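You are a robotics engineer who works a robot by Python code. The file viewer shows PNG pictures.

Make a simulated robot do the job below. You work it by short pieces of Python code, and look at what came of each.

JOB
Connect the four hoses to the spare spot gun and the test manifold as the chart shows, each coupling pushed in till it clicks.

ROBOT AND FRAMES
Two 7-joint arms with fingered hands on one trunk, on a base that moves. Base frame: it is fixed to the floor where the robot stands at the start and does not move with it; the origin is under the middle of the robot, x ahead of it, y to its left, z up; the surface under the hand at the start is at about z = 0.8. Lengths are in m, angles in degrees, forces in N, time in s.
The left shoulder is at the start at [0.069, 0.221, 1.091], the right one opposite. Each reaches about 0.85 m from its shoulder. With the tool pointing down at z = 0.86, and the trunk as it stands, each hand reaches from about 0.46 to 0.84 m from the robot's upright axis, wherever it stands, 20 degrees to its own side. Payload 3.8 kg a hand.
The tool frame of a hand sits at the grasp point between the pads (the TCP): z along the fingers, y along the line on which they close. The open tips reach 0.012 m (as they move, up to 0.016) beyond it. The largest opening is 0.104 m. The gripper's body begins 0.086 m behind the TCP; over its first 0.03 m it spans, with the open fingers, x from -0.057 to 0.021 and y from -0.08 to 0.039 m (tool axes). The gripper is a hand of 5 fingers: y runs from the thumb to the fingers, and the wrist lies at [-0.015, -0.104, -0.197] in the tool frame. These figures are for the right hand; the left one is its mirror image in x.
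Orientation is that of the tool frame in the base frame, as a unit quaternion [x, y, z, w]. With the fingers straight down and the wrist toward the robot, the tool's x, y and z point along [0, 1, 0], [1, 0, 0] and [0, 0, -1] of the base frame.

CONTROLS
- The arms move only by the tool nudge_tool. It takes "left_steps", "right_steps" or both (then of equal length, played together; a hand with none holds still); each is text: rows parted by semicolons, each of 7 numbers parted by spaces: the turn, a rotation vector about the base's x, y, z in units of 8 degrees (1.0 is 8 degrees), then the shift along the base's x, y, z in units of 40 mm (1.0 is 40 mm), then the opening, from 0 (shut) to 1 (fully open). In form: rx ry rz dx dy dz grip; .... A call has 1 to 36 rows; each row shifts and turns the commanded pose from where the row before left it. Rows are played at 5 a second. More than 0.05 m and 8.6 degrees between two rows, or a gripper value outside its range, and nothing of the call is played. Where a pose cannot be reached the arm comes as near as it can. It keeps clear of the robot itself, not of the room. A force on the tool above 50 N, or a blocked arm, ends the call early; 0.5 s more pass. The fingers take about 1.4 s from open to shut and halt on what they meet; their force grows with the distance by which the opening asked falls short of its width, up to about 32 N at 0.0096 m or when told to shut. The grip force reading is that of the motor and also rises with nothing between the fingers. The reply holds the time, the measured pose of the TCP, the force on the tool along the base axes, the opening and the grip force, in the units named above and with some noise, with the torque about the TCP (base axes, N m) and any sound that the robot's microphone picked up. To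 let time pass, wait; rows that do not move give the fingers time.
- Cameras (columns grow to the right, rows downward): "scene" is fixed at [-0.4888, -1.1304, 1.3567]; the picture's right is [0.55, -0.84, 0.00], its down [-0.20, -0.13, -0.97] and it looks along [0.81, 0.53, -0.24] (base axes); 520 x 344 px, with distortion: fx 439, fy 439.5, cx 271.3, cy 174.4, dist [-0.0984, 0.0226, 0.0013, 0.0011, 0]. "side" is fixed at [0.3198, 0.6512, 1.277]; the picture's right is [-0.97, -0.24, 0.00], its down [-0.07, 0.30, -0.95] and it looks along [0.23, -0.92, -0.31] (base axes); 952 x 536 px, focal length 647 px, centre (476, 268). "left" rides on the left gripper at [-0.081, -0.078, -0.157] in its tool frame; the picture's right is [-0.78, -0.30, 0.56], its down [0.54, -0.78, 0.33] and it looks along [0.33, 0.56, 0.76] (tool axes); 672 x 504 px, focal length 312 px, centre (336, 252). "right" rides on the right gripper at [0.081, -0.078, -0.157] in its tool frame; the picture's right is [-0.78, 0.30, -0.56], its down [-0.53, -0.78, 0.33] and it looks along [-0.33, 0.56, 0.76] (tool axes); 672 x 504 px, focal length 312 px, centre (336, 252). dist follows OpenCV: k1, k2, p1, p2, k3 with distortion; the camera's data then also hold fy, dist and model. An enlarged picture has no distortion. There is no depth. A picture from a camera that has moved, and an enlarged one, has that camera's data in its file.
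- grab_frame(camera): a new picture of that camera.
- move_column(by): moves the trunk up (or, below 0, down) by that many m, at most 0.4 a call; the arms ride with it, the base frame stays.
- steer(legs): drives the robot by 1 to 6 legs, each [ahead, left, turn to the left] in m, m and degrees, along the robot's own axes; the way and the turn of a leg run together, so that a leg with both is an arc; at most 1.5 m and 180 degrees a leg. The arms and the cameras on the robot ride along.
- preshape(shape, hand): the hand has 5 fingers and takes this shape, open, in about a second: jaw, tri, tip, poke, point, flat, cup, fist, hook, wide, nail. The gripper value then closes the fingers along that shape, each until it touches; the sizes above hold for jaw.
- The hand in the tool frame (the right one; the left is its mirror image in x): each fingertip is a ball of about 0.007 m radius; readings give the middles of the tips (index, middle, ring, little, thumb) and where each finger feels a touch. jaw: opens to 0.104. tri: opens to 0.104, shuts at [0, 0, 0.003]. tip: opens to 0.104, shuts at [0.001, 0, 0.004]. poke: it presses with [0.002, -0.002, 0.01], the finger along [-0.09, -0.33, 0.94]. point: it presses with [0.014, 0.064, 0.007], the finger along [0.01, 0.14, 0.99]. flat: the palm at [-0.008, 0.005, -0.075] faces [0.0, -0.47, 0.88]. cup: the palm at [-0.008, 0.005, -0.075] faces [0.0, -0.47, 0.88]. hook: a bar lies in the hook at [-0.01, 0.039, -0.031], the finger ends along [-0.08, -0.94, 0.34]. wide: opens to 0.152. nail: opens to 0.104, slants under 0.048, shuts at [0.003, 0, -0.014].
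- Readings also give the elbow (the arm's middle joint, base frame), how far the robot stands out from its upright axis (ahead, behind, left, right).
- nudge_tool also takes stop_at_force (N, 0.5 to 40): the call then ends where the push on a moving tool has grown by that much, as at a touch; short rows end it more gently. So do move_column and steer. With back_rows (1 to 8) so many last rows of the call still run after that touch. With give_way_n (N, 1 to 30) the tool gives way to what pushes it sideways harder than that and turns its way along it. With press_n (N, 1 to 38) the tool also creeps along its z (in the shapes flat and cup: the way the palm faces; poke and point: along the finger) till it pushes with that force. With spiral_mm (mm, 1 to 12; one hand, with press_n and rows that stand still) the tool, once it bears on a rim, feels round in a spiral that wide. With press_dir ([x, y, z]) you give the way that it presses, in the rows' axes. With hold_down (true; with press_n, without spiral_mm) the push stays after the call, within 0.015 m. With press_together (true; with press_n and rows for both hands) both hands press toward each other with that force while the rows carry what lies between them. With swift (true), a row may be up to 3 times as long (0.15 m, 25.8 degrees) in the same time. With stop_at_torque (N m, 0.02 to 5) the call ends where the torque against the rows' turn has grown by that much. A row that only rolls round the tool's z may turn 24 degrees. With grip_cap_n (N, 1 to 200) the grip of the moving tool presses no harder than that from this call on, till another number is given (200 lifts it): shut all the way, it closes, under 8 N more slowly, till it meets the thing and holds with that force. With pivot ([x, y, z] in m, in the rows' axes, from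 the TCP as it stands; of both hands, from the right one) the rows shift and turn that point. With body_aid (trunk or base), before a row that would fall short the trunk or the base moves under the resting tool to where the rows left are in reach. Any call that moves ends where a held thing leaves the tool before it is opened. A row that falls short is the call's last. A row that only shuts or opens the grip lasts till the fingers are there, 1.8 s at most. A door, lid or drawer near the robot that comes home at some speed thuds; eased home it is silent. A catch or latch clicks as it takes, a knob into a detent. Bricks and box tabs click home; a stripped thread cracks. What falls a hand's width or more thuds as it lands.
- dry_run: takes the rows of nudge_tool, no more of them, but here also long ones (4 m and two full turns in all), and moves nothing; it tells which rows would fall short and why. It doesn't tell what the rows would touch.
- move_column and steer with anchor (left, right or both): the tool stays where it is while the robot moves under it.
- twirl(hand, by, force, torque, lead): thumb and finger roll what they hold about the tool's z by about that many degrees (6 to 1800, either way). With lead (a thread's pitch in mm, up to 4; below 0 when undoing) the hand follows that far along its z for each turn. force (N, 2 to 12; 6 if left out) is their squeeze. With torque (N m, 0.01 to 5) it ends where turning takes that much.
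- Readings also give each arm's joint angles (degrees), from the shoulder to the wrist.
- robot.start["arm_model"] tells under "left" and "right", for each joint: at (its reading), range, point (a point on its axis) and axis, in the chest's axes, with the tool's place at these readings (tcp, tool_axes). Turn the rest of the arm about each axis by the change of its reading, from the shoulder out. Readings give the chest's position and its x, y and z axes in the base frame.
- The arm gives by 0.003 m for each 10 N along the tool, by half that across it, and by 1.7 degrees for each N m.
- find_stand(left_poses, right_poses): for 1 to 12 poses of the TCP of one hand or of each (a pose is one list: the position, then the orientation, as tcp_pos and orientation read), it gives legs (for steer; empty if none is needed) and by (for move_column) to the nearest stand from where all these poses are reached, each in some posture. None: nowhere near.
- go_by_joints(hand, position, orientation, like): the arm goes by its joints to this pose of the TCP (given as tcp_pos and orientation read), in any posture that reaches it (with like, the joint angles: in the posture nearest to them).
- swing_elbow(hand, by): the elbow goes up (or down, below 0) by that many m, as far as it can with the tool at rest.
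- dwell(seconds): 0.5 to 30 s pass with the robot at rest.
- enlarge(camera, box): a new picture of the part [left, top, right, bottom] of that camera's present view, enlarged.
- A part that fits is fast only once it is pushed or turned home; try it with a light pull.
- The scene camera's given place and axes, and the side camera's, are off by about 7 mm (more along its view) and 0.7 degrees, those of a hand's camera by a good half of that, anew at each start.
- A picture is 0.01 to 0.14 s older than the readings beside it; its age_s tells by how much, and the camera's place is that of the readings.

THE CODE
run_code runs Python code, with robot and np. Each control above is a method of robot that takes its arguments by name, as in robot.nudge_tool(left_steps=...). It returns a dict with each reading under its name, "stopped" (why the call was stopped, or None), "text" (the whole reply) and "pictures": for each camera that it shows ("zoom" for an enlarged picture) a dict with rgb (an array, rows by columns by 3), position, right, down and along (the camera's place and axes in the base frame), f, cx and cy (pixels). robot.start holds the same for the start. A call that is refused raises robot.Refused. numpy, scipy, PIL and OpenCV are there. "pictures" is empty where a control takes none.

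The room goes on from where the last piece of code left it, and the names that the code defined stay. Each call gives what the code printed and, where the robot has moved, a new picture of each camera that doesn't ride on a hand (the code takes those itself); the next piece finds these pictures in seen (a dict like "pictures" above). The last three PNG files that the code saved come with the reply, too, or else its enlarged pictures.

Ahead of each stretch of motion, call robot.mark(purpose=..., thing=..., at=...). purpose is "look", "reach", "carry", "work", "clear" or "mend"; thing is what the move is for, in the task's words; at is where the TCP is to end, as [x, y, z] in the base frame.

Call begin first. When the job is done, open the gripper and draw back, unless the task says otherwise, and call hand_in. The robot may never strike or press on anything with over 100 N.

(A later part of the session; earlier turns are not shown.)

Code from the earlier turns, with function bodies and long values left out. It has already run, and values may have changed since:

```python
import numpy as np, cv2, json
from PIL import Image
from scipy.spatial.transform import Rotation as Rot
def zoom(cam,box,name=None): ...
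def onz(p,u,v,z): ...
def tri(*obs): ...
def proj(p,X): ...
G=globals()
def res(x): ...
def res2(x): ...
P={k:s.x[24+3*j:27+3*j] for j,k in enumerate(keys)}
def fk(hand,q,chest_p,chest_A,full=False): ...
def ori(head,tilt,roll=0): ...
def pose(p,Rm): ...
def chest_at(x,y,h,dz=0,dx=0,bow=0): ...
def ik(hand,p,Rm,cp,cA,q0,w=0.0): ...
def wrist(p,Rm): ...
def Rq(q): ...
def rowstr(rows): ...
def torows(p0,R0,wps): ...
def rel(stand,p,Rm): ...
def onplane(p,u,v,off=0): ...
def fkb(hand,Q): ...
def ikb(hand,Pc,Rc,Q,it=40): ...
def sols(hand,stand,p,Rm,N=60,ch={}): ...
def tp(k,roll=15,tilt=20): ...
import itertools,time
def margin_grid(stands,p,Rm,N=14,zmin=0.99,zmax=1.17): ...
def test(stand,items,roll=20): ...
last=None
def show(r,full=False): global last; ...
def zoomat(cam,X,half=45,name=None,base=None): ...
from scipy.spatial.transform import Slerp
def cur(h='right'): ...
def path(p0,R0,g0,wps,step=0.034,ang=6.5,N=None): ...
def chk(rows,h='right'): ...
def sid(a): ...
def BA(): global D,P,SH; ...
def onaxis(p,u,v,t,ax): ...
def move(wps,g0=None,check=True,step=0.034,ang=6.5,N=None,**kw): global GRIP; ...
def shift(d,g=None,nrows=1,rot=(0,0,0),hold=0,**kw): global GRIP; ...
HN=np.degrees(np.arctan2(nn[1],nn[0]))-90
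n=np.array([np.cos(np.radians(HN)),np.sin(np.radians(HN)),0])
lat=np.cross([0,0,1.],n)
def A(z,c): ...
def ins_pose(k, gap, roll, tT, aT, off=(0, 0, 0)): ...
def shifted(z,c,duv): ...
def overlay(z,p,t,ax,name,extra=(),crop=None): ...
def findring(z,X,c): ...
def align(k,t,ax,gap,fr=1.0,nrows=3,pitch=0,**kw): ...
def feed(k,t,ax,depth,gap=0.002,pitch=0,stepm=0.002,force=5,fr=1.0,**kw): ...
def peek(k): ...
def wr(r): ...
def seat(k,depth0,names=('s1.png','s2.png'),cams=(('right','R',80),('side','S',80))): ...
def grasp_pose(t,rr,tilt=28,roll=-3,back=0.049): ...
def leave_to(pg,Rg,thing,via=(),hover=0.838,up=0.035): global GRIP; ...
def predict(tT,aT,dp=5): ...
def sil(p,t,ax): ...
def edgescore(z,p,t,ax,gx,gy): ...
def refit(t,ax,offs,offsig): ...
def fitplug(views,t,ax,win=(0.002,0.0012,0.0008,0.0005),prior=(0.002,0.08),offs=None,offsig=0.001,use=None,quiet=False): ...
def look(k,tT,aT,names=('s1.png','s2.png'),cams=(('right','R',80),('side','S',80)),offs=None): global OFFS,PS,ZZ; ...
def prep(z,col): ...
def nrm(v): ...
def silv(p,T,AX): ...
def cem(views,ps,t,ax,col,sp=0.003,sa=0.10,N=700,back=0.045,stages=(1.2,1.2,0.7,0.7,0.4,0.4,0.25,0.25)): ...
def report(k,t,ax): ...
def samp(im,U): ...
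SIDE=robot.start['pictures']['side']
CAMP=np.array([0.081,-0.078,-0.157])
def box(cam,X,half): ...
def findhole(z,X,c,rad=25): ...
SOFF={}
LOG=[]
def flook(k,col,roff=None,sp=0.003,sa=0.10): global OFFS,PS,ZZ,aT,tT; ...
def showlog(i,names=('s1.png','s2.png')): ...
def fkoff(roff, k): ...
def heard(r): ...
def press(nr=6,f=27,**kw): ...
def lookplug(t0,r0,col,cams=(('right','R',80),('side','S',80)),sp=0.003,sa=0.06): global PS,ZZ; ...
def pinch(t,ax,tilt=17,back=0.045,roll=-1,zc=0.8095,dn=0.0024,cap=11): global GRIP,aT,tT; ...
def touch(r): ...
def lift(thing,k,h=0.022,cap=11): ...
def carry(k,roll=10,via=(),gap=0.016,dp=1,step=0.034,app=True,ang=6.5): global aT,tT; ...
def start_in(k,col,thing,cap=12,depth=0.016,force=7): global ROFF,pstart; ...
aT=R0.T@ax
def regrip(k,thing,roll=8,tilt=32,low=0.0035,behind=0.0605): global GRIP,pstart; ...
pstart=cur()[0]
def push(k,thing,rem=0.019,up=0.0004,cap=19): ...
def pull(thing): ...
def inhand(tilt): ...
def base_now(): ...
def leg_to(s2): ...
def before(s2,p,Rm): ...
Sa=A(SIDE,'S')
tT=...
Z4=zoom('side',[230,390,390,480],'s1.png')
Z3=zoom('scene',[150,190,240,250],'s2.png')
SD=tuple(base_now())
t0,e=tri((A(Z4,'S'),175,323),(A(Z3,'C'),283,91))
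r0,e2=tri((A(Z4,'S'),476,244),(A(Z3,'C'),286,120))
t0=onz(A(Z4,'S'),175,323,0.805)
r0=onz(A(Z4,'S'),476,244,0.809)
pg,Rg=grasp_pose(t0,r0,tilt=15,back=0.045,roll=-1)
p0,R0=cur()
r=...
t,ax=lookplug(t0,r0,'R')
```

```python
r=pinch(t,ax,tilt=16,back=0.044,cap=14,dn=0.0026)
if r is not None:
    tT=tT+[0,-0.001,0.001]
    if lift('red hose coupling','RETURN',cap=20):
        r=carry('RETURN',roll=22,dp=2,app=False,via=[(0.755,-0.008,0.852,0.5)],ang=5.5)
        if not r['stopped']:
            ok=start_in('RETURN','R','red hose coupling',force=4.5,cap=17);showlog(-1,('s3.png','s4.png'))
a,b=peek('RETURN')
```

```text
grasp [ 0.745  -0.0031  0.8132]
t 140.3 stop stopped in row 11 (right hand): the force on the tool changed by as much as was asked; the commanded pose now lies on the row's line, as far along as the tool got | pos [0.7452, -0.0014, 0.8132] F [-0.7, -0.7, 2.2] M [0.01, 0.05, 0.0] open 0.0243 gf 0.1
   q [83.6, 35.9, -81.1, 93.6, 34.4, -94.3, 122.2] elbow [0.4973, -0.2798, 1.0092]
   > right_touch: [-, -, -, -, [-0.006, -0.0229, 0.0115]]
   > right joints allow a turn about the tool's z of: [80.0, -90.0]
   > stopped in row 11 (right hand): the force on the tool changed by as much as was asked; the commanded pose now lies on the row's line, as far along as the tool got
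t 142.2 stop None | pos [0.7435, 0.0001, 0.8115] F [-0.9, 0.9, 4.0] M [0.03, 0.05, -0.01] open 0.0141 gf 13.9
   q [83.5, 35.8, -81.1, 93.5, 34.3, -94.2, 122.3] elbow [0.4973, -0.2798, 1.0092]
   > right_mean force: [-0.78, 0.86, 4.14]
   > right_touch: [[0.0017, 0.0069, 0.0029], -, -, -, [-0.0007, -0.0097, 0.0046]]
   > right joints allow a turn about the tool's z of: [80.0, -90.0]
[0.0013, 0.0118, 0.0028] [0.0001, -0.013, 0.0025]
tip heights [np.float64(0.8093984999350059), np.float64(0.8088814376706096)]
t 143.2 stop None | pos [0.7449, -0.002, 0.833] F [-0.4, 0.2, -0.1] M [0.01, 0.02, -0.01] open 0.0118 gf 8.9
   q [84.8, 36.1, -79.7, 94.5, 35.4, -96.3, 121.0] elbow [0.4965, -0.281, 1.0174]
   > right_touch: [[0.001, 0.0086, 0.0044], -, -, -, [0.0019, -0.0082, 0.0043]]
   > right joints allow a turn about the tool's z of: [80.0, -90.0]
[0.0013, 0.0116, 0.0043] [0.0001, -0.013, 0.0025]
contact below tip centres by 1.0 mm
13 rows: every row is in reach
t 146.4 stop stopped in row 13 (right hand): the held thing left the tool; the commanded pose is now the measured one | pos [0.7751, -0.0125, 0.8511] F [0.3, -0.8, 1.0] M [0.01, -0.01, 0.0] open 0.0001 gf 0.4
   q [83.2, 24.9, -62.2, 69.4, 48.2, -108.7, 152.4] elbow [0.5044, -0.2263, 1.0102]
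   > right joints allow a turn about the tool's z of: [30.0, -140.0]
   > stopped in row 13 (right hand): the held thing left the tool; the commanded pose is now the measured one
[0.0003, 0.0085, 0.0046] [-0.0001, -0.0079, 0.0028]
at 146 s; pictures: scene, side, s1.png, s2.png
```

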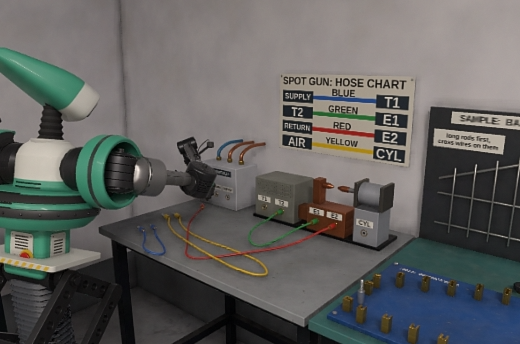

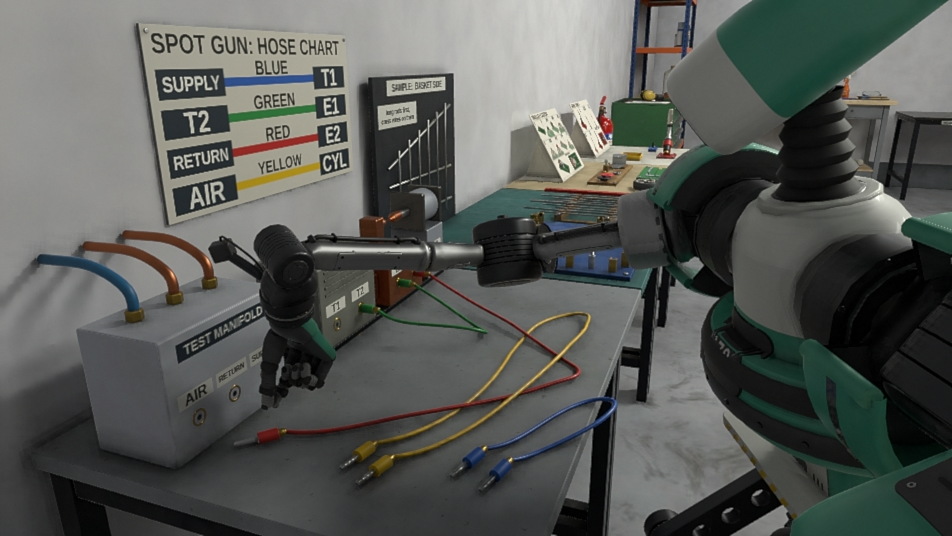

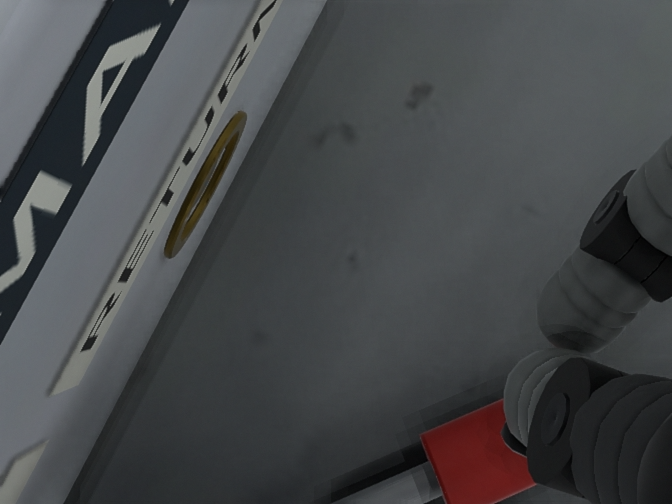

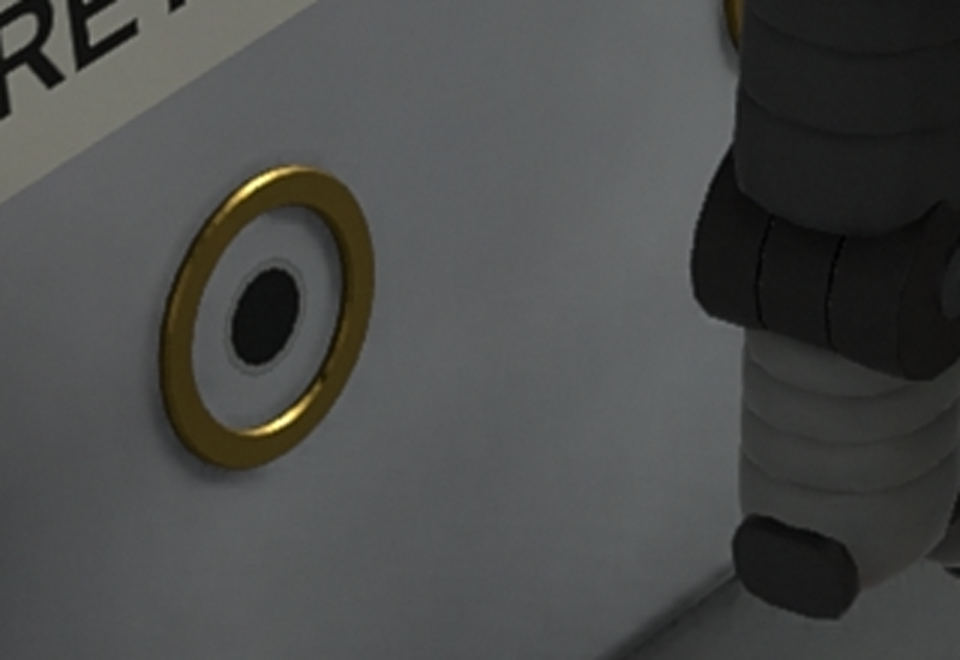

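```python
Z4=zoom('side',[200,390,360,480],'s1.png');Z3=zoom('scene',[155,185,245,245],'s2.png');Z5=zoom('right',box('right',np.array([0.78,0.01,0.808]),110),'s3.png')
for k in ['RETURN','AIR']:
 for til in (3,6):
  for roll in (10,20,30):
    Rm=ori(HN,til,roll);p=P[k]-n*0.030+[0,0,0.005]
    Q,mg,pts=sols('right',SD,p,Rm,N=150);sel=np.where((Q[:,5]<0)&(Q[:,2]<-30)&(pts[:,3,2]>0.96))[0]
    if len(sel):
        i=sel[np.argmax(mg[sel])];j=sel[np.argmin(np.abs(pts[sel,3,2]-1.02))];print(k,til,roll,Q[i].round(),round(mg[i]),pts[i,3,2].round(2),'|',Q[j].round(),pts[j,3,2].round(2))
    else: print(k,til,roll,'none')
```

```text
RETURN 3 10 none
RETURN 3 20 [ 108.   12. -115.   36.   99.  -92.  135.] 23 1.11 | [  85.    6.  -36.   36.   21. -110.  125.] 1.03
RETURN 3 30 [103.  23. -96.  48.  88. -90. 139.] 25 1.09 | [  85.   18.  -51.   48.   48. -105.  133.] 1.03
RETURN 6 10 [ 104.    3. -111.   24.   87.  -98.  134.] 17 1.09 | [  91.    1.  -49.   24.   23. -108.  127.] 1.05
RETURN 6 20 [ 108.   15. -111.   42.   94.  -91.  141.] 24 1.11 | [  83.    9.  -41.   42.   26. -110.  130.] 1.02
RETURN 6 30 [103.  25. -96.  52.  86. -89. 143.] 26 1.09 | [  84.   20.  -54.   52.   49. -104.  137.] 1.02
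AIR 3 10 none
AIR 3 20 none
AIR 3 30 [ 94.   1. -52.  20.  44. -97. 128.] 18 1.07 | [ 93.  -1. -42.  20.  35. -98. 127.] 1.07
AIR 6 10 none
AIR 6 20 none
AIR 6 30 [ 106.    8. -111.   32.  101.  -85.  139.] 30 1.1 | [  89.    4.  -46.   32.   37. -100.  133.] 1.04
at 146 s; pictures: s1.png, s2.png, s3.png
```

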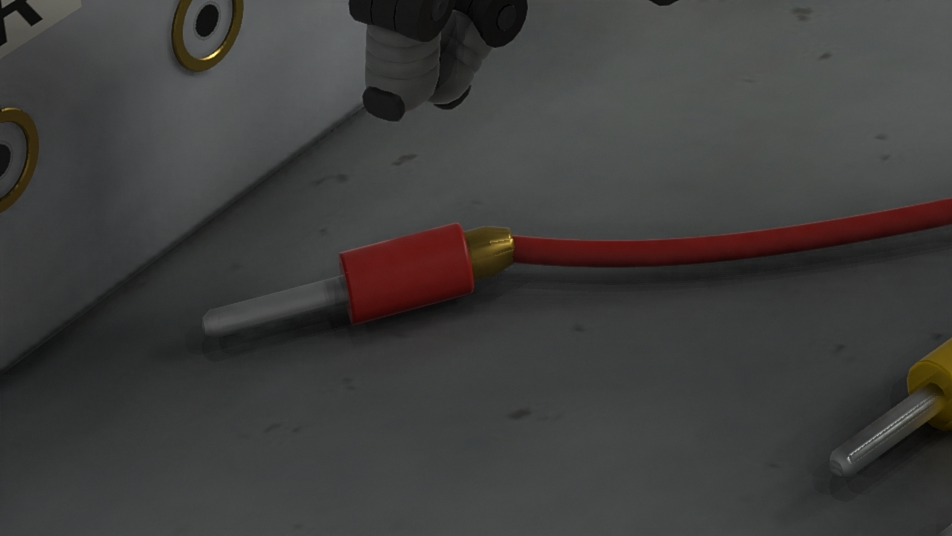

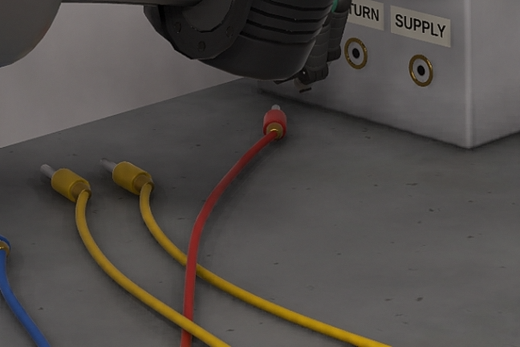

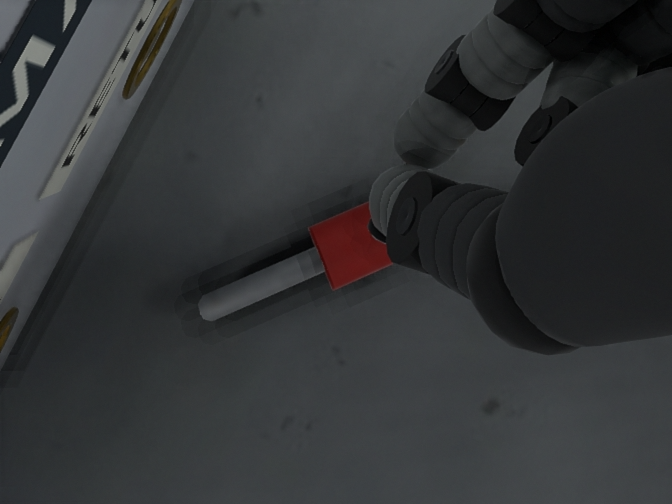

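```python
t0,e=tri((A(Z4,'S'),204,324),(A(Z5,'R'),200,309));print(t0,e)
r0=onz(A(Z4,'S'),513,247,t0[2]);print(r0,np.linalg.norm(t0-r0))
pg,Rg=grasp_pose(t0,r0,tilt=4,back=0.042,roll=-1)
robot.mark(purpose='mend',thing='dropped red hose coupling',at=list(map(float,pg)))
r=robot.preshape(shape='tri',hand='right');show(r);GRIP=1
p0,R0=cur()
r=move([(pg*[1,1,0]+[-0.004,0,0.858],Slerp([0,1],Rot.from_matrix([R0,Rg]))(0.55).as_matrix(),0.25),(pg*[1,1,0]+[0,0,0.838],Rg,0.25)],N=10);time.sleep(0.3);print(r['right_fingertips'])
t,ax=lookplug(t0,r0,'R')
```

```text
[0.8084 0.0334 0.806 ] [0.0001, 0.0001]
[ 0.7596 -0.0101  0.806 ] 0.06544609790289642
t 147.3 stop None | pos [0.7751, -0.0126, 0.8511] F [-0.6, 0.3, -0.9] M [0.03, 0.0, -0.02] open 0.0946 gf 0.1
   q [83.2, 24.9, -62.2, 69.4, 48.2, -108.7, 152.4] elbow [0.5044, -0.2263, 1.0102]
10 rows: every row is in reach
t 149.7 stop None | pos [0.7786, 0.0048, 0.8374] F [0.5, -0.8, 0.5] M [-0.02, -0.02, -0.01] open 0.0251 gf 0.1
   q [89.4, 23.2, -79.6, 71.2, 40.0, -100.7, 108.6] elbow [0.5113, -0.2125, 1.0317]
   > right joints allow a turn about the tool's z of: [40.0, -160.0]
[[0.0091, 0.021, 0.0035], [-0.009, 0.0193, 0.0036], [-0.0248, -0.0074, -0.0559], [-0.0362, -0.0094, -0.0623], [-0.0005, -0.0207, 0.0031]]
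fit: n 91 inl 89 tip [0.808  0.0325 0.8053] head 41.5 pitch -0.5 off mm [-0.9836 -0.0895]
at 150 s; pictures: scene, side, s1.png, s2.png
```

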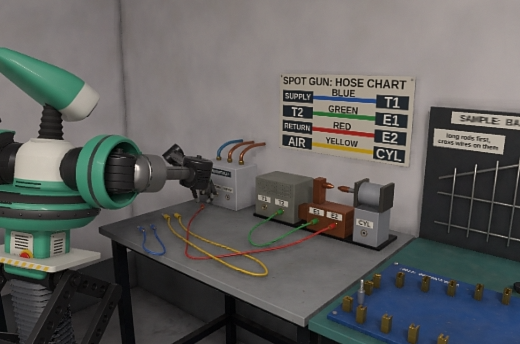

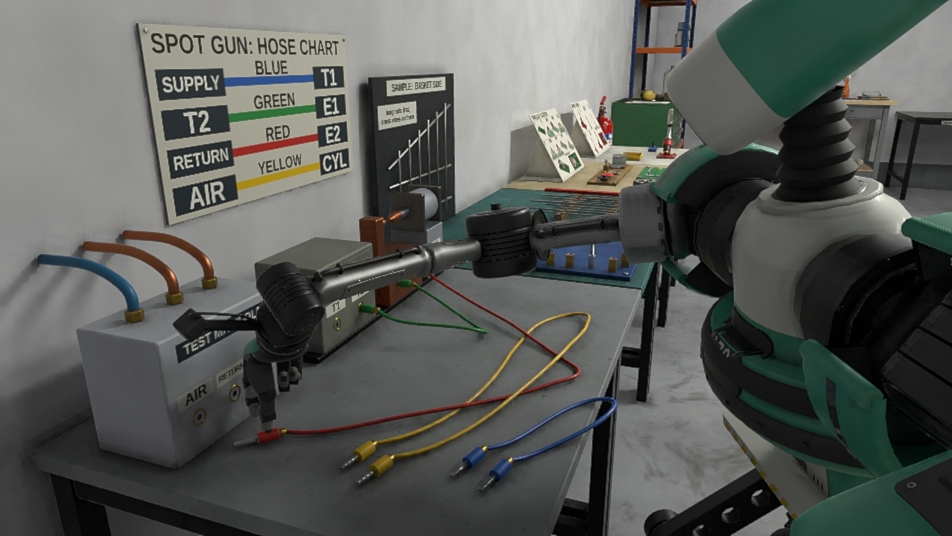

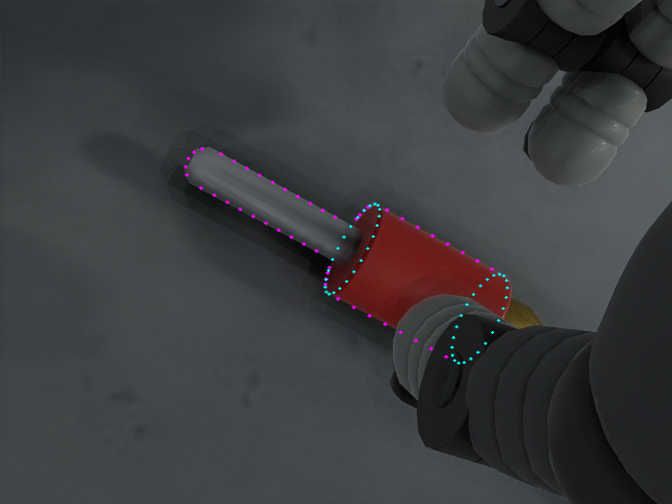

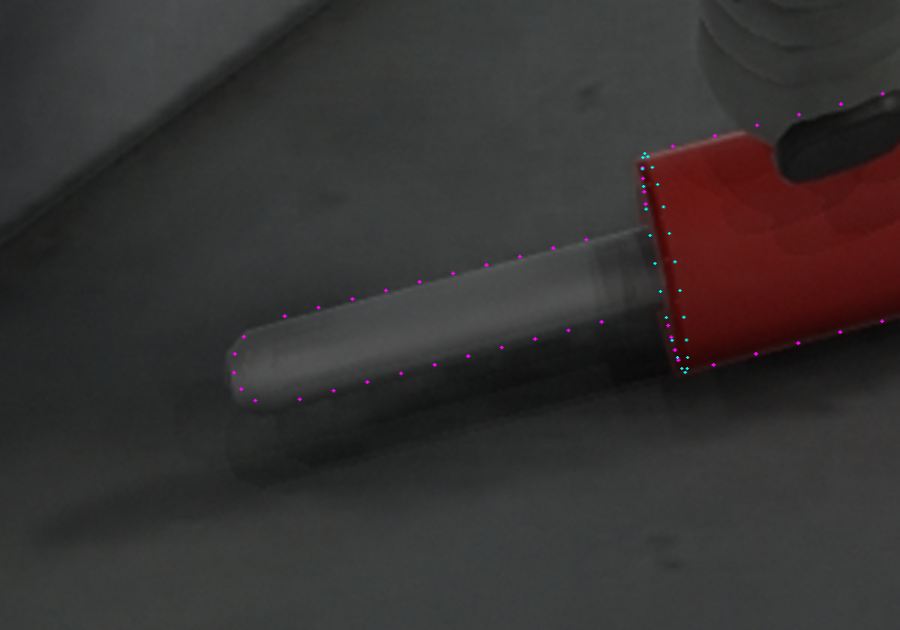

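```python
r=pinch(t,ax,tilt=2.5,back=0.043,cap=12,dn=0.0022,roll=-1);print(r['right_fingertips'][1])
p0,R0=cur()
t,ax=lookplug(p0+R0@tT,p0+R0@(tT-aT*0.065),'R');print(R0.T@(t-p0),R0.T@ax,tT,aT)
```

```text
grasp [0.7762 0.0054 0.8133]
t 152.3 stop stopped in row 10 (right hand): the force on the tool changed by as much as was asked; the commanded pose now lies on the row's line, as far along as the tool got | pos [0.7759, 0.0057, 0.8116] F [1.0, -1.0, 0.3] M [0.03, 0.02, -0.04] open 0.0261 gf 0.0
   q [87.3, 21.7, -80.2, 68.8, 38.9, -99.8, 108.8] elbow [0.5087, -0.2057, 1.0167]
   > right_touch: [-, -, -, -, [0.0044, -0.0232, 0.0121]]
   > right joints allow a turn about the tool's z of: [40.0, -160.0]
   > stopped in row 10 (right hand): the force on the tool changed by as much as was asked; the commanded pose now lies on the row's line, as far along as the tool got
t 154.1 stop None | pos [0.7741, 0.0061, 0.8117] F [-0.2, 1.3, 4.6] M [0.11, 0.03, 0.02] open 0.0105 gf 12.6
   q [87.2, 21.7, -80.1, 68.9, 38.8, -99.7, 108.9] elbow [0.5059, -0.205, 1.0213]
   > right_mean force: [-1.04, 0.74, 4.55]
   > right_touch: [[0.0081, 0.0067, 0.0037], [-0.008, 0.0056, 0.0042], -, -, [0.0011, -0.0128, 0.0063]]
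   > right joints allow a turn about the tool's z of: [40.0, -160.0]
[0.0094, 0.01, 0.0039] [0.0003, -0.0151, 0.0031]
tip heights [np.float64(0.8084212218771684), np.float64(0.8083506713885494)]
[-0.0072, 0.0112, 0.0042]
fit: n 82 inl 79 tip [0.8072 0.0347 0.805 ] head 41.8 pitch -0.5 off mm [-0.4226 -0.189 ]
[0.0434 0.0003 0.0087] [ 0.9985 -0.0054  0.0547] [0.0441 0.001  0.0047] [ 0.9985 -0.0005  0.0553]
at 154 s; pictures: scene, side, s1.png, s2.png
```

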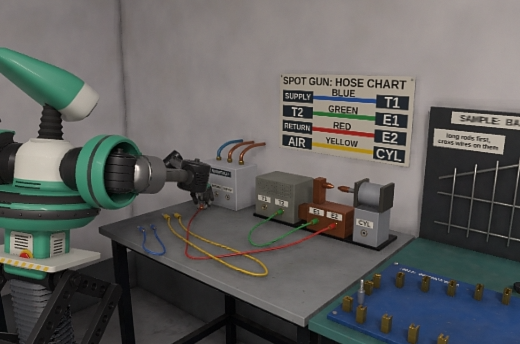

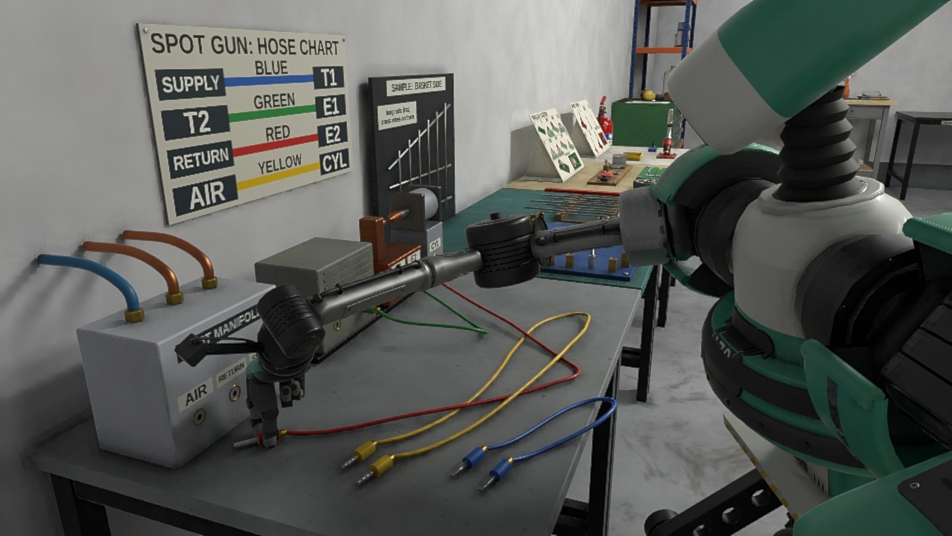

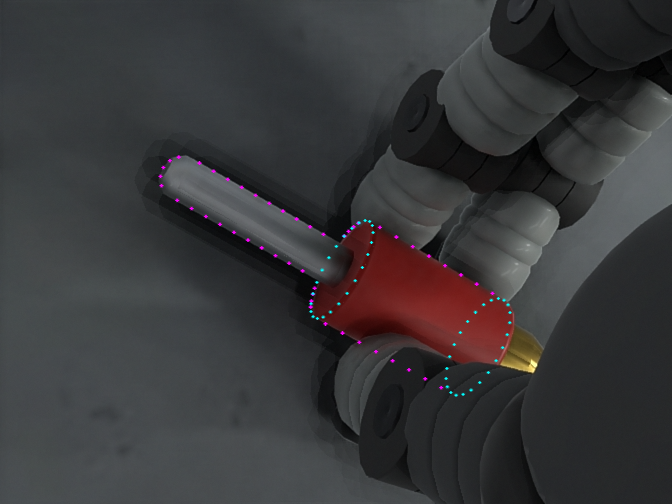

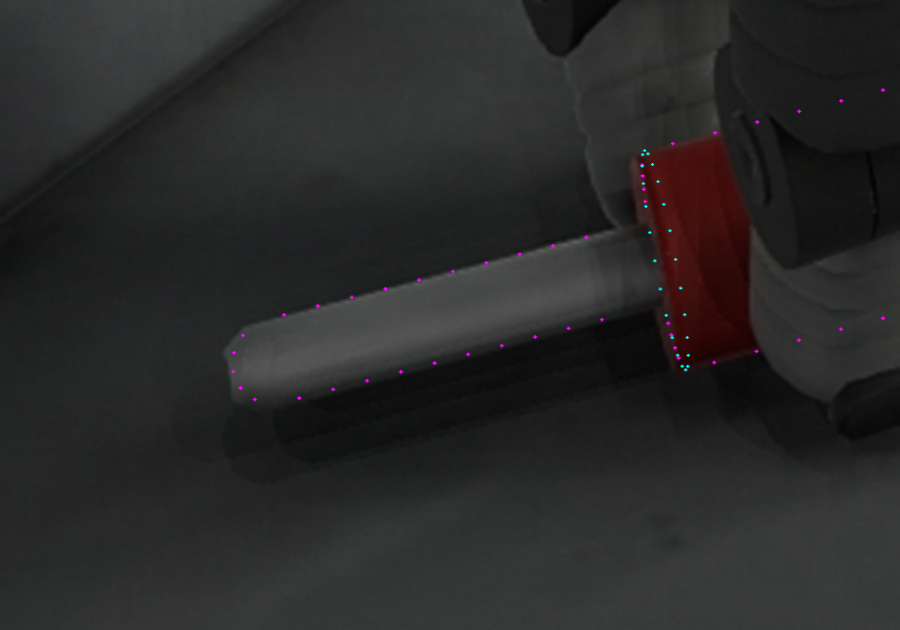

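```python
def ringoff(k):
    z=zoom('right',box('right',P[k],80));h,pr,a=findring(z,P[k],'R');G['ZR']=z;return h-pr
def start_in(k,col,thing,cap=12,depth=0.015,force=4.5,gap2=0.005):
    global pstart,ROFF
    ROFF=ringoff(k);t,ax,sc=flook(k,col,sa=0.12,roff=ROFF)
    if sc<18 or np.abs(ROFF).max()>35: print('poor fit');return False
    nr=max(3,int(np.degrees(np.arccos(ax@n))/4)+1,int((P[k]-t)@n/0.010)+1)
    r=align(k,t,ax,gap2,nrows=nr,pitch=-0.5,hold=1,grip_cap_n=cap)
    if r['stopped']: return False
    p0,R0=cur();vis=((P[k]-(p0+R0@CAMP))@n)>0.012
    t,ax,sc=flook(k,col,sp=0.002,sa=0.06,roff=None if vis else ROFF);ROFF=OFFS[0]
    d=t-P[k]
    if not(sc>17 and np.hypot(d@lat,d[2])<0.0045 and ax@n>np.cos(np.radians(7))): print('not lined up');return False
    pstart=cur()[0];robot.mark(purpose='work',thing='push '+thing+' into '+k,at=list(map(float,pstart+n*0.036)))
    r=feed(k,t,ax,depth,gap=0.002,force=force,pitch=-0.3,stepm=0.003);wr(r);print('expected depth %.1f mm'%(((cur()[0]-pstart)@n+d@n)*1e3));return True
tT=np.array([0.0434,-0.001,0.0062]);aT=R0.T@ax
if lift('red hose coupling','RETURN',cap=14,h=0.024):
    r=carry('RETURN',roll=24,dp=0,gap=0.043,app=False,via=[(0.762,-0.002,0.852,0.3)],ang=6)
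    if not r['stopped']:
        ok=start_in('RETURN','R','red hose coupling',cap=14);showlog(-1,('s3.png','s4.png'))
a,b=peek('RETURN')
```

```text
t 155.0 stop None | pos [0.7746, 0.0055, 0.8338] F [-0.9, -0.3, 0.6] M [-0.05, 0.0, 0.02] open 0.0098 gf 13.8
   q [88.7, 22.1, -79.0, 70.1, 39.2, -102.0, 107.8] elbow [0.5064, -0.2084, 1.028]
   > right_touch: [[0.0087, 0.0066, 0.0039], [-0.0084, 0.0061, 0.0034], -, -, [0.0002, -0.0101, 0.0029]]
   > right joints allow a turn about the tool's z of: [40.0, -160.0]
[0.0086, 0.01, 0.004] [0.0003, -0.0151, 0.0031]
contact below tip centres by -0.2 mm
11 rows: every row is in reach
t 157.5 stop None | pos [0.7493, -0.0125, 0.8516] F [0.1, 0.5, -1.0] M [0.0, 0.01, 0.06] open 0.0096 gf 13.6
   q [82.6, 24.7, -58.0, 67.9, 54.3, -113.6, 145.9] elbow [0.5014, -0.2254, 1.0094]
   > right_touch: [[0.0088, 0.0052, 0.0037], [-0.0095, 0.0059, 0.0045], -, -, [-0.0016, -0.01, 0.0028]]
   > right joints allow a turn about the tool's z of: [40.0, -130.0]
[0.0086, 0.01, 0.004] [-0.0014, -0.0145, 0.0039]
  ring len px 172.8 (model 176.0) wid 17.9 (9.6)
  roff [ -5.6129 -11.3317] score 28.6 RETURN: gap 44.5 left 4.2 up 0.0 mm; yaw 5.5 pitch 1.7
shift [38.6576 -4.3638  1.6098] rot [ 0.1932  2.2249 -5.4633]
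t 159.7 stop None | pos [0.7886, -0.0165, 0.8528] F [-0.3, -0.2, 0.2] M [-0.01, -0.05, 0.04] open 0.0099 gf 13.9
   q [88.2, 17.3, -58.2, 47.5, 52.4, -110.4, 140.8] elbow [0.5093, -0.1854, 1.0307]
   > right_touch: [[0.0078, 0.0051, 0.0043], [-0.0078, 0.0058, 0.0029], -, -, [0.0, -0.0099, 0.0036]]
   > right joints allow a turn about the tool's z of: [20.0, -140.0]
  roff [ -5.6129 -11.3317] score 15.3 RETURN: gap 3.7 left 1.4 up 0.4 mm; yaw 2.3 pitch 0.3
not lined up
at 162 s; pictures: scene, side, s4.png, s1.png, s2.png
```

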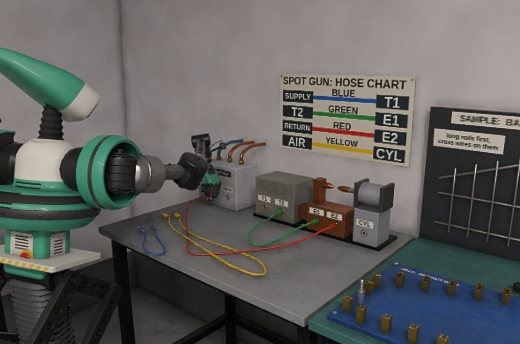

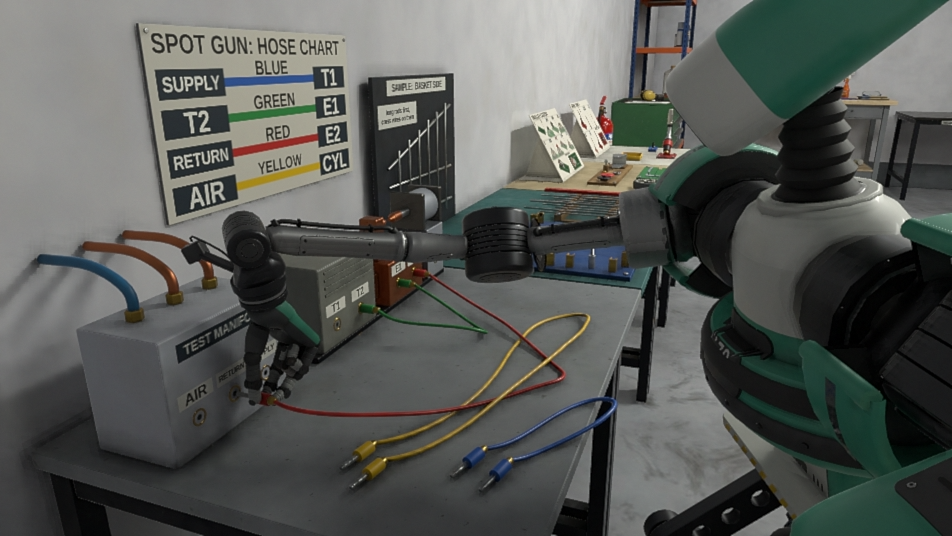

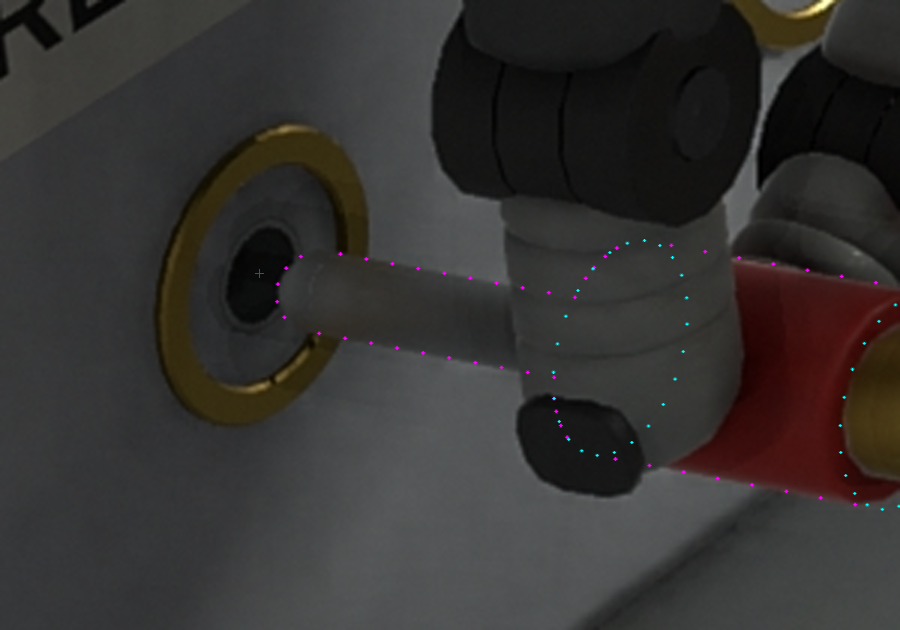

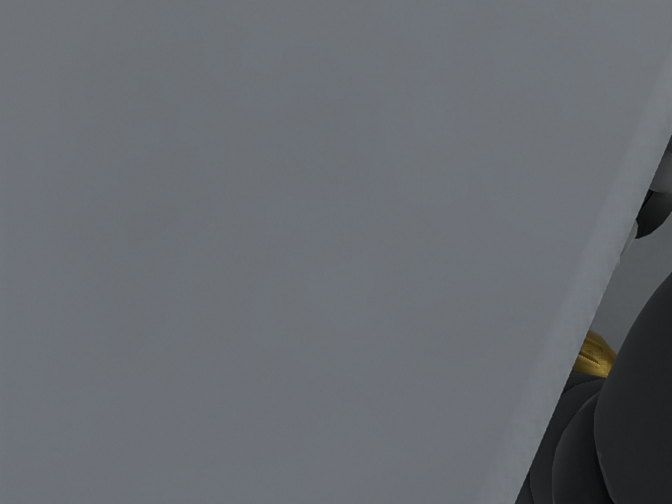

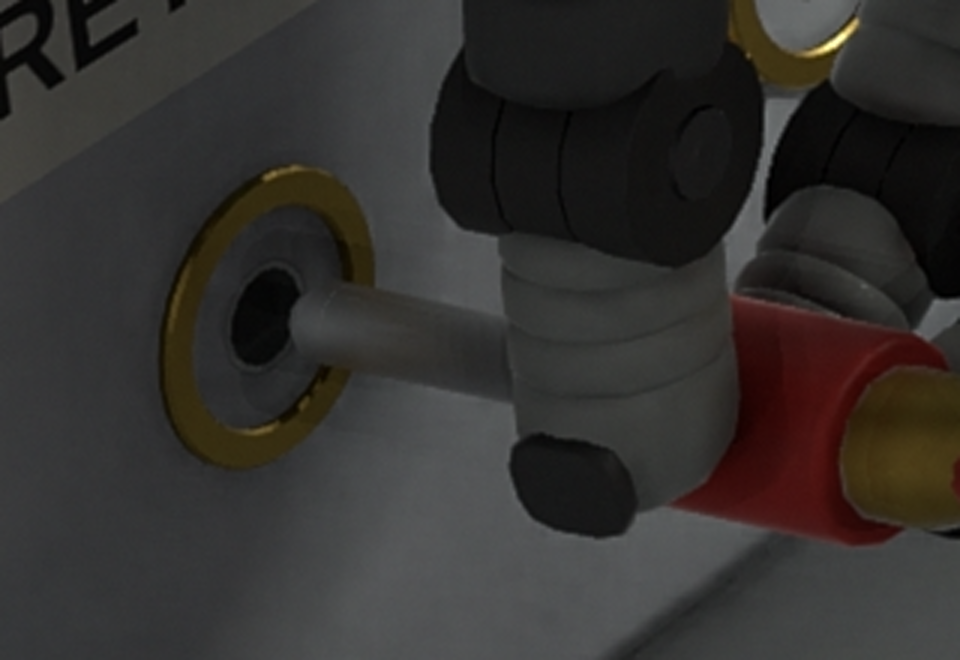

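```python
Z3=zoom('scene',box('scene',P['RETURN']-n*0.01,44),'s3.png')
t,ax,sc=flook('RETURN','R',sp=0.0012,sa=0.03,roff=ROFF);d=t-P['RETURN'];showlog(-1,('s5.png','s4.png'))
if np.hypot(d@lat,d[2])<0.003:
    pstart=cur()[0];robot.mark(purpose='work',thing='push red hose coupling into RETURN',at=list(map(float,pstart+n*0.036)))
    r=feed('RETURN',t,ax,0.015,gap=0.002,force=4.5,pitch=0,stepm=0.003,fr=0.7);wr(r);print('expected depth %.1f mm'%(((cur()[0]-pstart)@n+d@n)*1e3))
Z3=zoom('scene',box('scene',P['RETURN']-n*0.01,44),'s3.png')
def peek(k,hand=True):
    X=P[k]-n*0.025
    a=zoom('right',box('right',X,80),'s1.png') if hand else None
    b=zoom('side',box('side',X,80));u=proj(A(b,'S'),X).astype(int)
    Image.fromarray(cv2.resize(b['rgb'][max(0,u[1]-140):u[1]+100,max(0,u[0]-170):u[0]+190],None,fx=2.5,fy=2.5,interpolation=cv2.INTER_CUBIC)).save('s2.png');return a,b
a,b=peek('RETURN',False)
```

```text
roff [ -5.6129 -11.3317] score 14.7 RETURN: gap 2.8 left -0.1 up 0.4 mm; yaw 0.0 pitch 0.0
shift [ 0.809   0.077  -0.3814] rot [ 0.0035  0.0319 -0.0253]
t 164.2 stop stopped in row 9 (right hand): the force on the tool changed by as much as was asked; the commanded pose now lies on the row's line, as far along as the tool got | pos [0.8025, -0.0178, 0.8523] F [-2.1, -0.1, 0.5] M [-0.03, -0.04, 0.05] open 0.0099 gf 14.0
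   q [90.7, 13.8, -58.8, 38.5, 51.1, -107.5, 136.7] elbow [0.5098, -0.1688, 1.042]
   > right_touch: [[0.009, 0.0048, 0.0035], [-0.0095, 0.0074, 0.0039], -, -, [0.0009, -0.01, 0.0027]]
   > right joints allow a turn about the tool's z of: [10.0, -130.0]
   > stopped in row 9 (right hand): the force on the tool changed by as much as was asked; the commanded pose now lies on the row's line, as far along as the tool got
   F n/lat/z [-2.1 -0.3  0.5] M n/lat/z [-0.03 -0.04  0.05] adv 0.0140 [0.0092, 0.0097, 0.004] [-0.0002, -0.0146, 0.0034]
expected depth 11.2 mm
at 164 s; pictures: scene, side, s4.png, s3.png, s2.png
```

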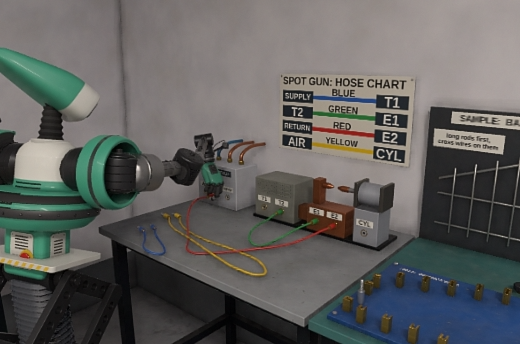

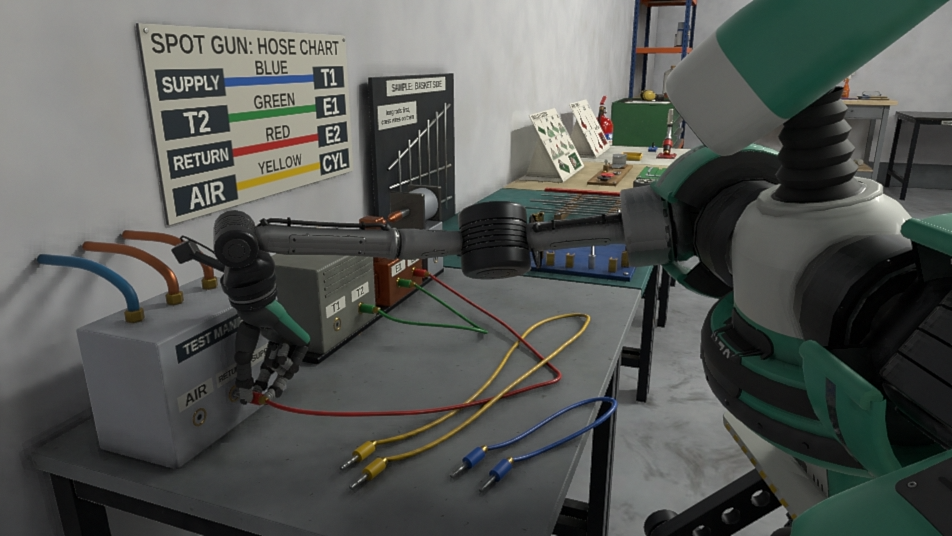

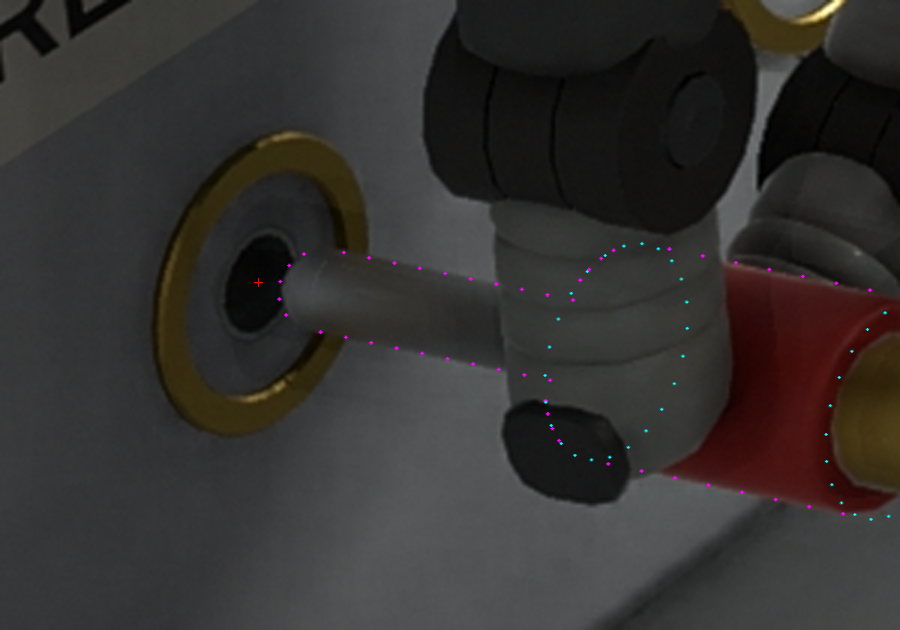

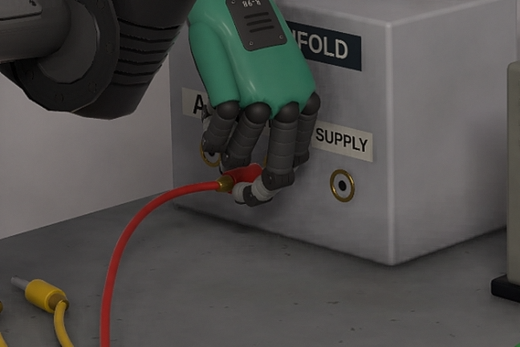

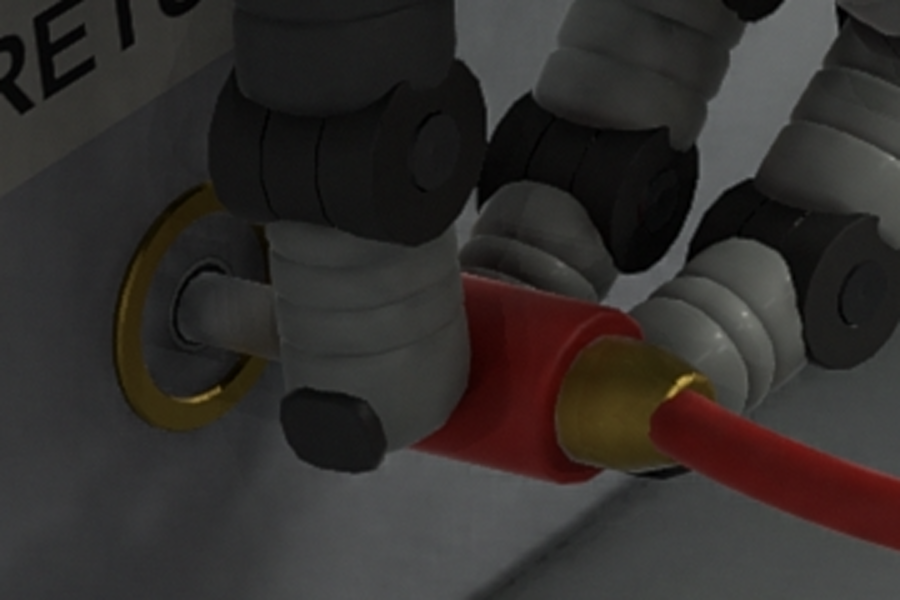

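```python
r=shift(n*0.010,nrows=5,hold=2,stop_at_force=12,grip_cap_n=22);wr(r);print('depth about %.1f'%(((cur()[0]-pstart)@n+d@n)*1e3))
def axis_pt():
    p0,R0=cur();tc=touch(last)
    f=np.mean([x for x in tc[:2] if x is not None],0);m=(f+np.array(tc[4]))/2;m[0]=0
    return p0+R0@m
c=axis_pt();dd=c-P['RETURN'];print('axis n/lat/z',dd@n,dd@lat,c[2]);print('ring says',fkoff(ROFF,'RETURN'))
a,b=peek('RETURN',False)
```

```text
t 165.8 stop None | pos [0.8097, -0.0185, 0.8522] F [-7.5, 0.7, 0.8] M [0.0, -0.01, 0.06] open 0.0086 gf 22.3
   q [92.6, 11.0, -59.2, 31.7, 50.4, -105.5, 133.7] elbow [0.5122, -0.1549, 1.054]
   > right_mean force: [-7.33, 0.52, 0.18]
   > right_touch: [[0.0053, 0.0052, 0.0042], [-0.0085, 0.0069, 0.0026], -, -, [-0.0011, -0.0098, 0.003]]
   > right joints allow a turn about the tool's z of: [0.0, -130.0]
   F n/lat/z [-7.3 -0.3  0.2] M n/lat/z [ 0.   -0.01  0.06] adv 0.0212 [0.0067, 0.0096, 0.0037] [-0.0009, -0.014, 0.0031]
depth about 18.4
axis n/lat/z -0.025299832687715074 -0.0017930362982648091 0.8500188834027156
ring says [ 0.0013 -0.0011]
at 166 s; pictures: scene, side, s2.png
```

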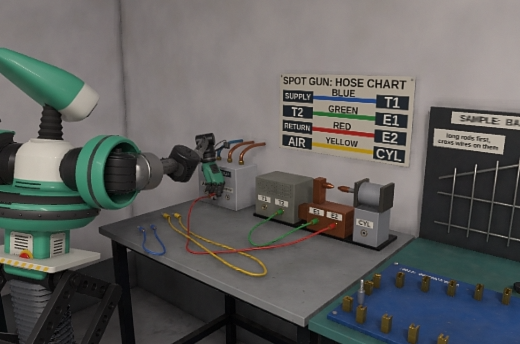

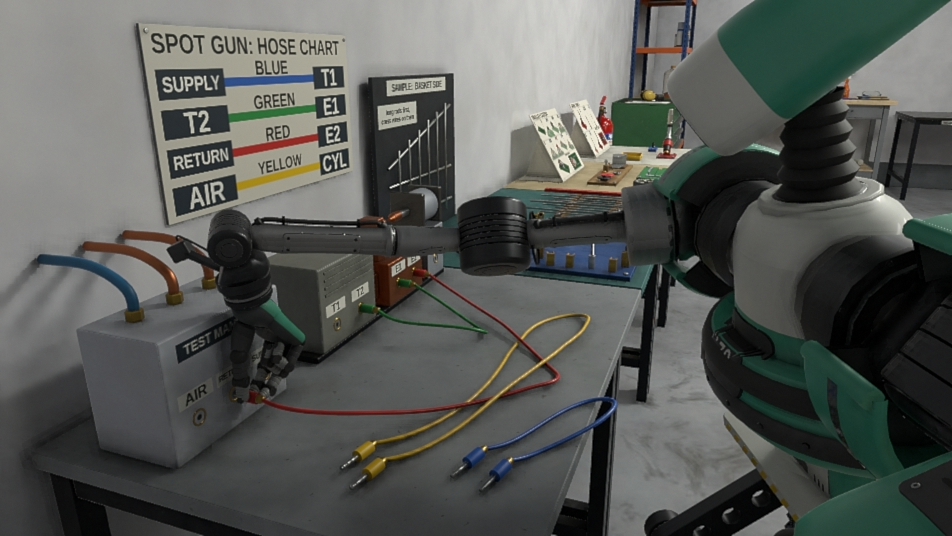

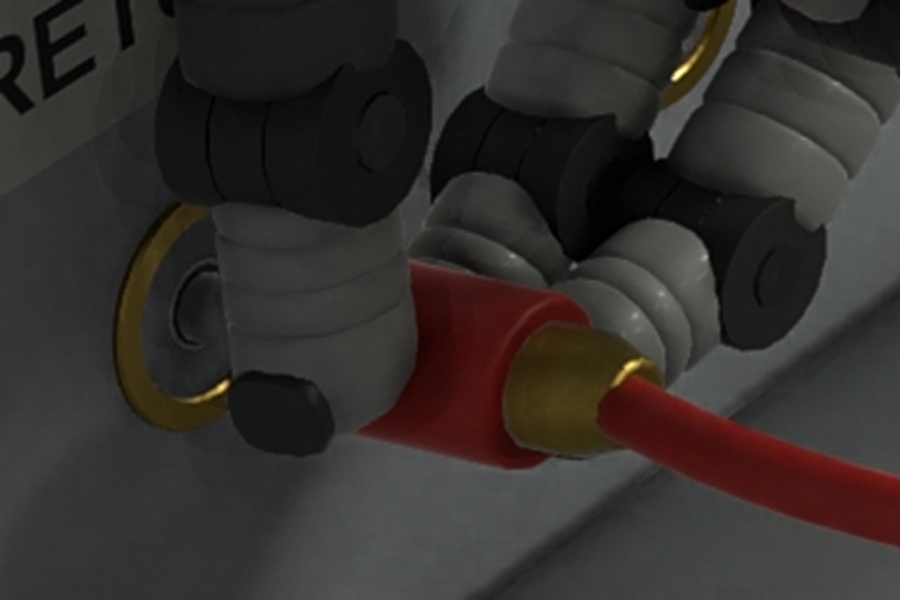

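```python
def to_shoulder(k,col,thing,c,depth,tilt=26,roll=20,tri_=True,behind=0.0635,low=0.0028):
    global GRIP,pstart,tT,aT
    Rp=ori(HN,tilt,roll);u=Rp[:,2]-n*(Rp[:,2]@n);u=nrm(u);PCl=np.array([0.0004,-0.0022,0.0035])
    ax0=c-n*((c-P[k])@n)       # the socket's mouth in the arm's frame (sideways and up)
    pp=ax0+n*(depth-behind)+u*low-Rp@PCl
    robot.mark(purpose='work',thing='push '+thing+' home in '+k,at=list(map(float,pp+n*(0.033-depth))))
    r=robot.nudge_tool(right_steps=rowstr([[0]*6+[0.2]]));GRIP=0.2;show(r)
    p0,R0=cur()
    if tri_:
        r=move([(p0-n*0.010-u*0.016,R0,0.22),(pp-u*0.028,Rp,0.22)],step=0.014)
        r=robot.preshape(shape='tip',hand='right');show(r)
        r=robot.nudge_tool(right_steps=rowstr([[0]*6+[0.19]]));GRIP=0.19
    else:
        r=move([(pp-u*0.004,Rp,0.19)],step=0.010)
    time.sleep(0.2);show(r)
    p0,R0=cur();tT=R0.T@(ax0+n*depth-p0);aT=R0.T@n
    return pp,Rp,u
def seen_depth(k,col,depth):
    global ZZ,PS
    X=P[k]-n*0.022;zr=zoom('right',box('right',X,80));zs=zoom('side',box('side',X,80));ZZ=[(zr,'R'),(zs,'S')]
    h,pr,a=findring(zr,P[k],'R');ro=h-pr;PS=[shifted(zr,'R',ro),shifted(zs,'S',SOFF[k])]
    t,ax,sc=cem(ZZ,PS,P[k]+n*depth,n.copy(),col,sp=0.002,sa=0.03);report(k,t,ax);LOG.append((k,ZZ,PS,t,ax));o=fkoff(ro,k);print('  score %.1f'%sc,'fk offset',o*1e3)
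    return (t-P[k])@n,o
pp,Rp,u=to_shoulder('RETURN','R','red hose coupling',c,0.0167)
dep,o=seen_depth('RETURN','R',0.0167);showlog(-1)
```

```text
t 168.6 stop None | pos [0.8094, -0.0181, 0.852] F [-0.8, -0.2, -0.3] M [0.02, -0.01, 0.04] open 0.02 gf 0.1
   q [92.3, 11.4, -59.1, 32.8, 50.5, -105.8, 134.3] elbow [0.5112, -0.1569, 1.0533]
   > right_mean force: [-0.55, -0.4, 0.6]
   > right joints allow a turn about the tool's z of: [0.0, -140.0]
7 rows: every row is in reach
t 170.4 stop None | pos [0.7906, -0.0252, 0.8757] F [0.2, 0.1, 0.0] M [0.01, 0.01, 0.03] open 0.0215 gf 0.1
   q [82.4, 26.7, -61.7, 76.1, 39.0, -109.6, 158.7] elbow [0.5026, -0.2364, 1.0051]
   > right joints allow a turn about the tool's z of: [20.0, -360.0]
t 171.3 stop None | pos [0.7905, -0.0252, 0.8757] F [-0.2, -0.6, -0.2] M [-0.03, -0.03, -0.01] open 0.092 gf 0.1
   q [82.3, 26.7, -61.6, 76.0, 39.0, -109.6, 158.7] elbow [0.5026, -0.2364, 1.0051]
t 173.4 stop None | pos [0.7906, -0.0252, 0.8757] F [-0.3, -0.8, 0.7] M [0.02, 0.01, -0.01] open 0.0162 gf 0.0
   q [82.3, 26.7, -61.6, 76.0, 39.0, -109.6, 158.7] elbow [0.5026, -0.2364, 1.0051]
   > right_mean force: [0.03, -0.13, 0.17]
   > right joints allow a turn about the tool's z of: [20.0, -360.0]
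  ring len px 136.2 (model 139.2) wid 26.0 (23.4)
RETURN: gap -17.5 left 0.0 up 0.2 mm; yaw 0.3 pitch 1.1
  score 27.3 fk offset [ 0.6015 -1.96  ]
at 173 s; pictures: scene, side, s1.png, s2.png
```

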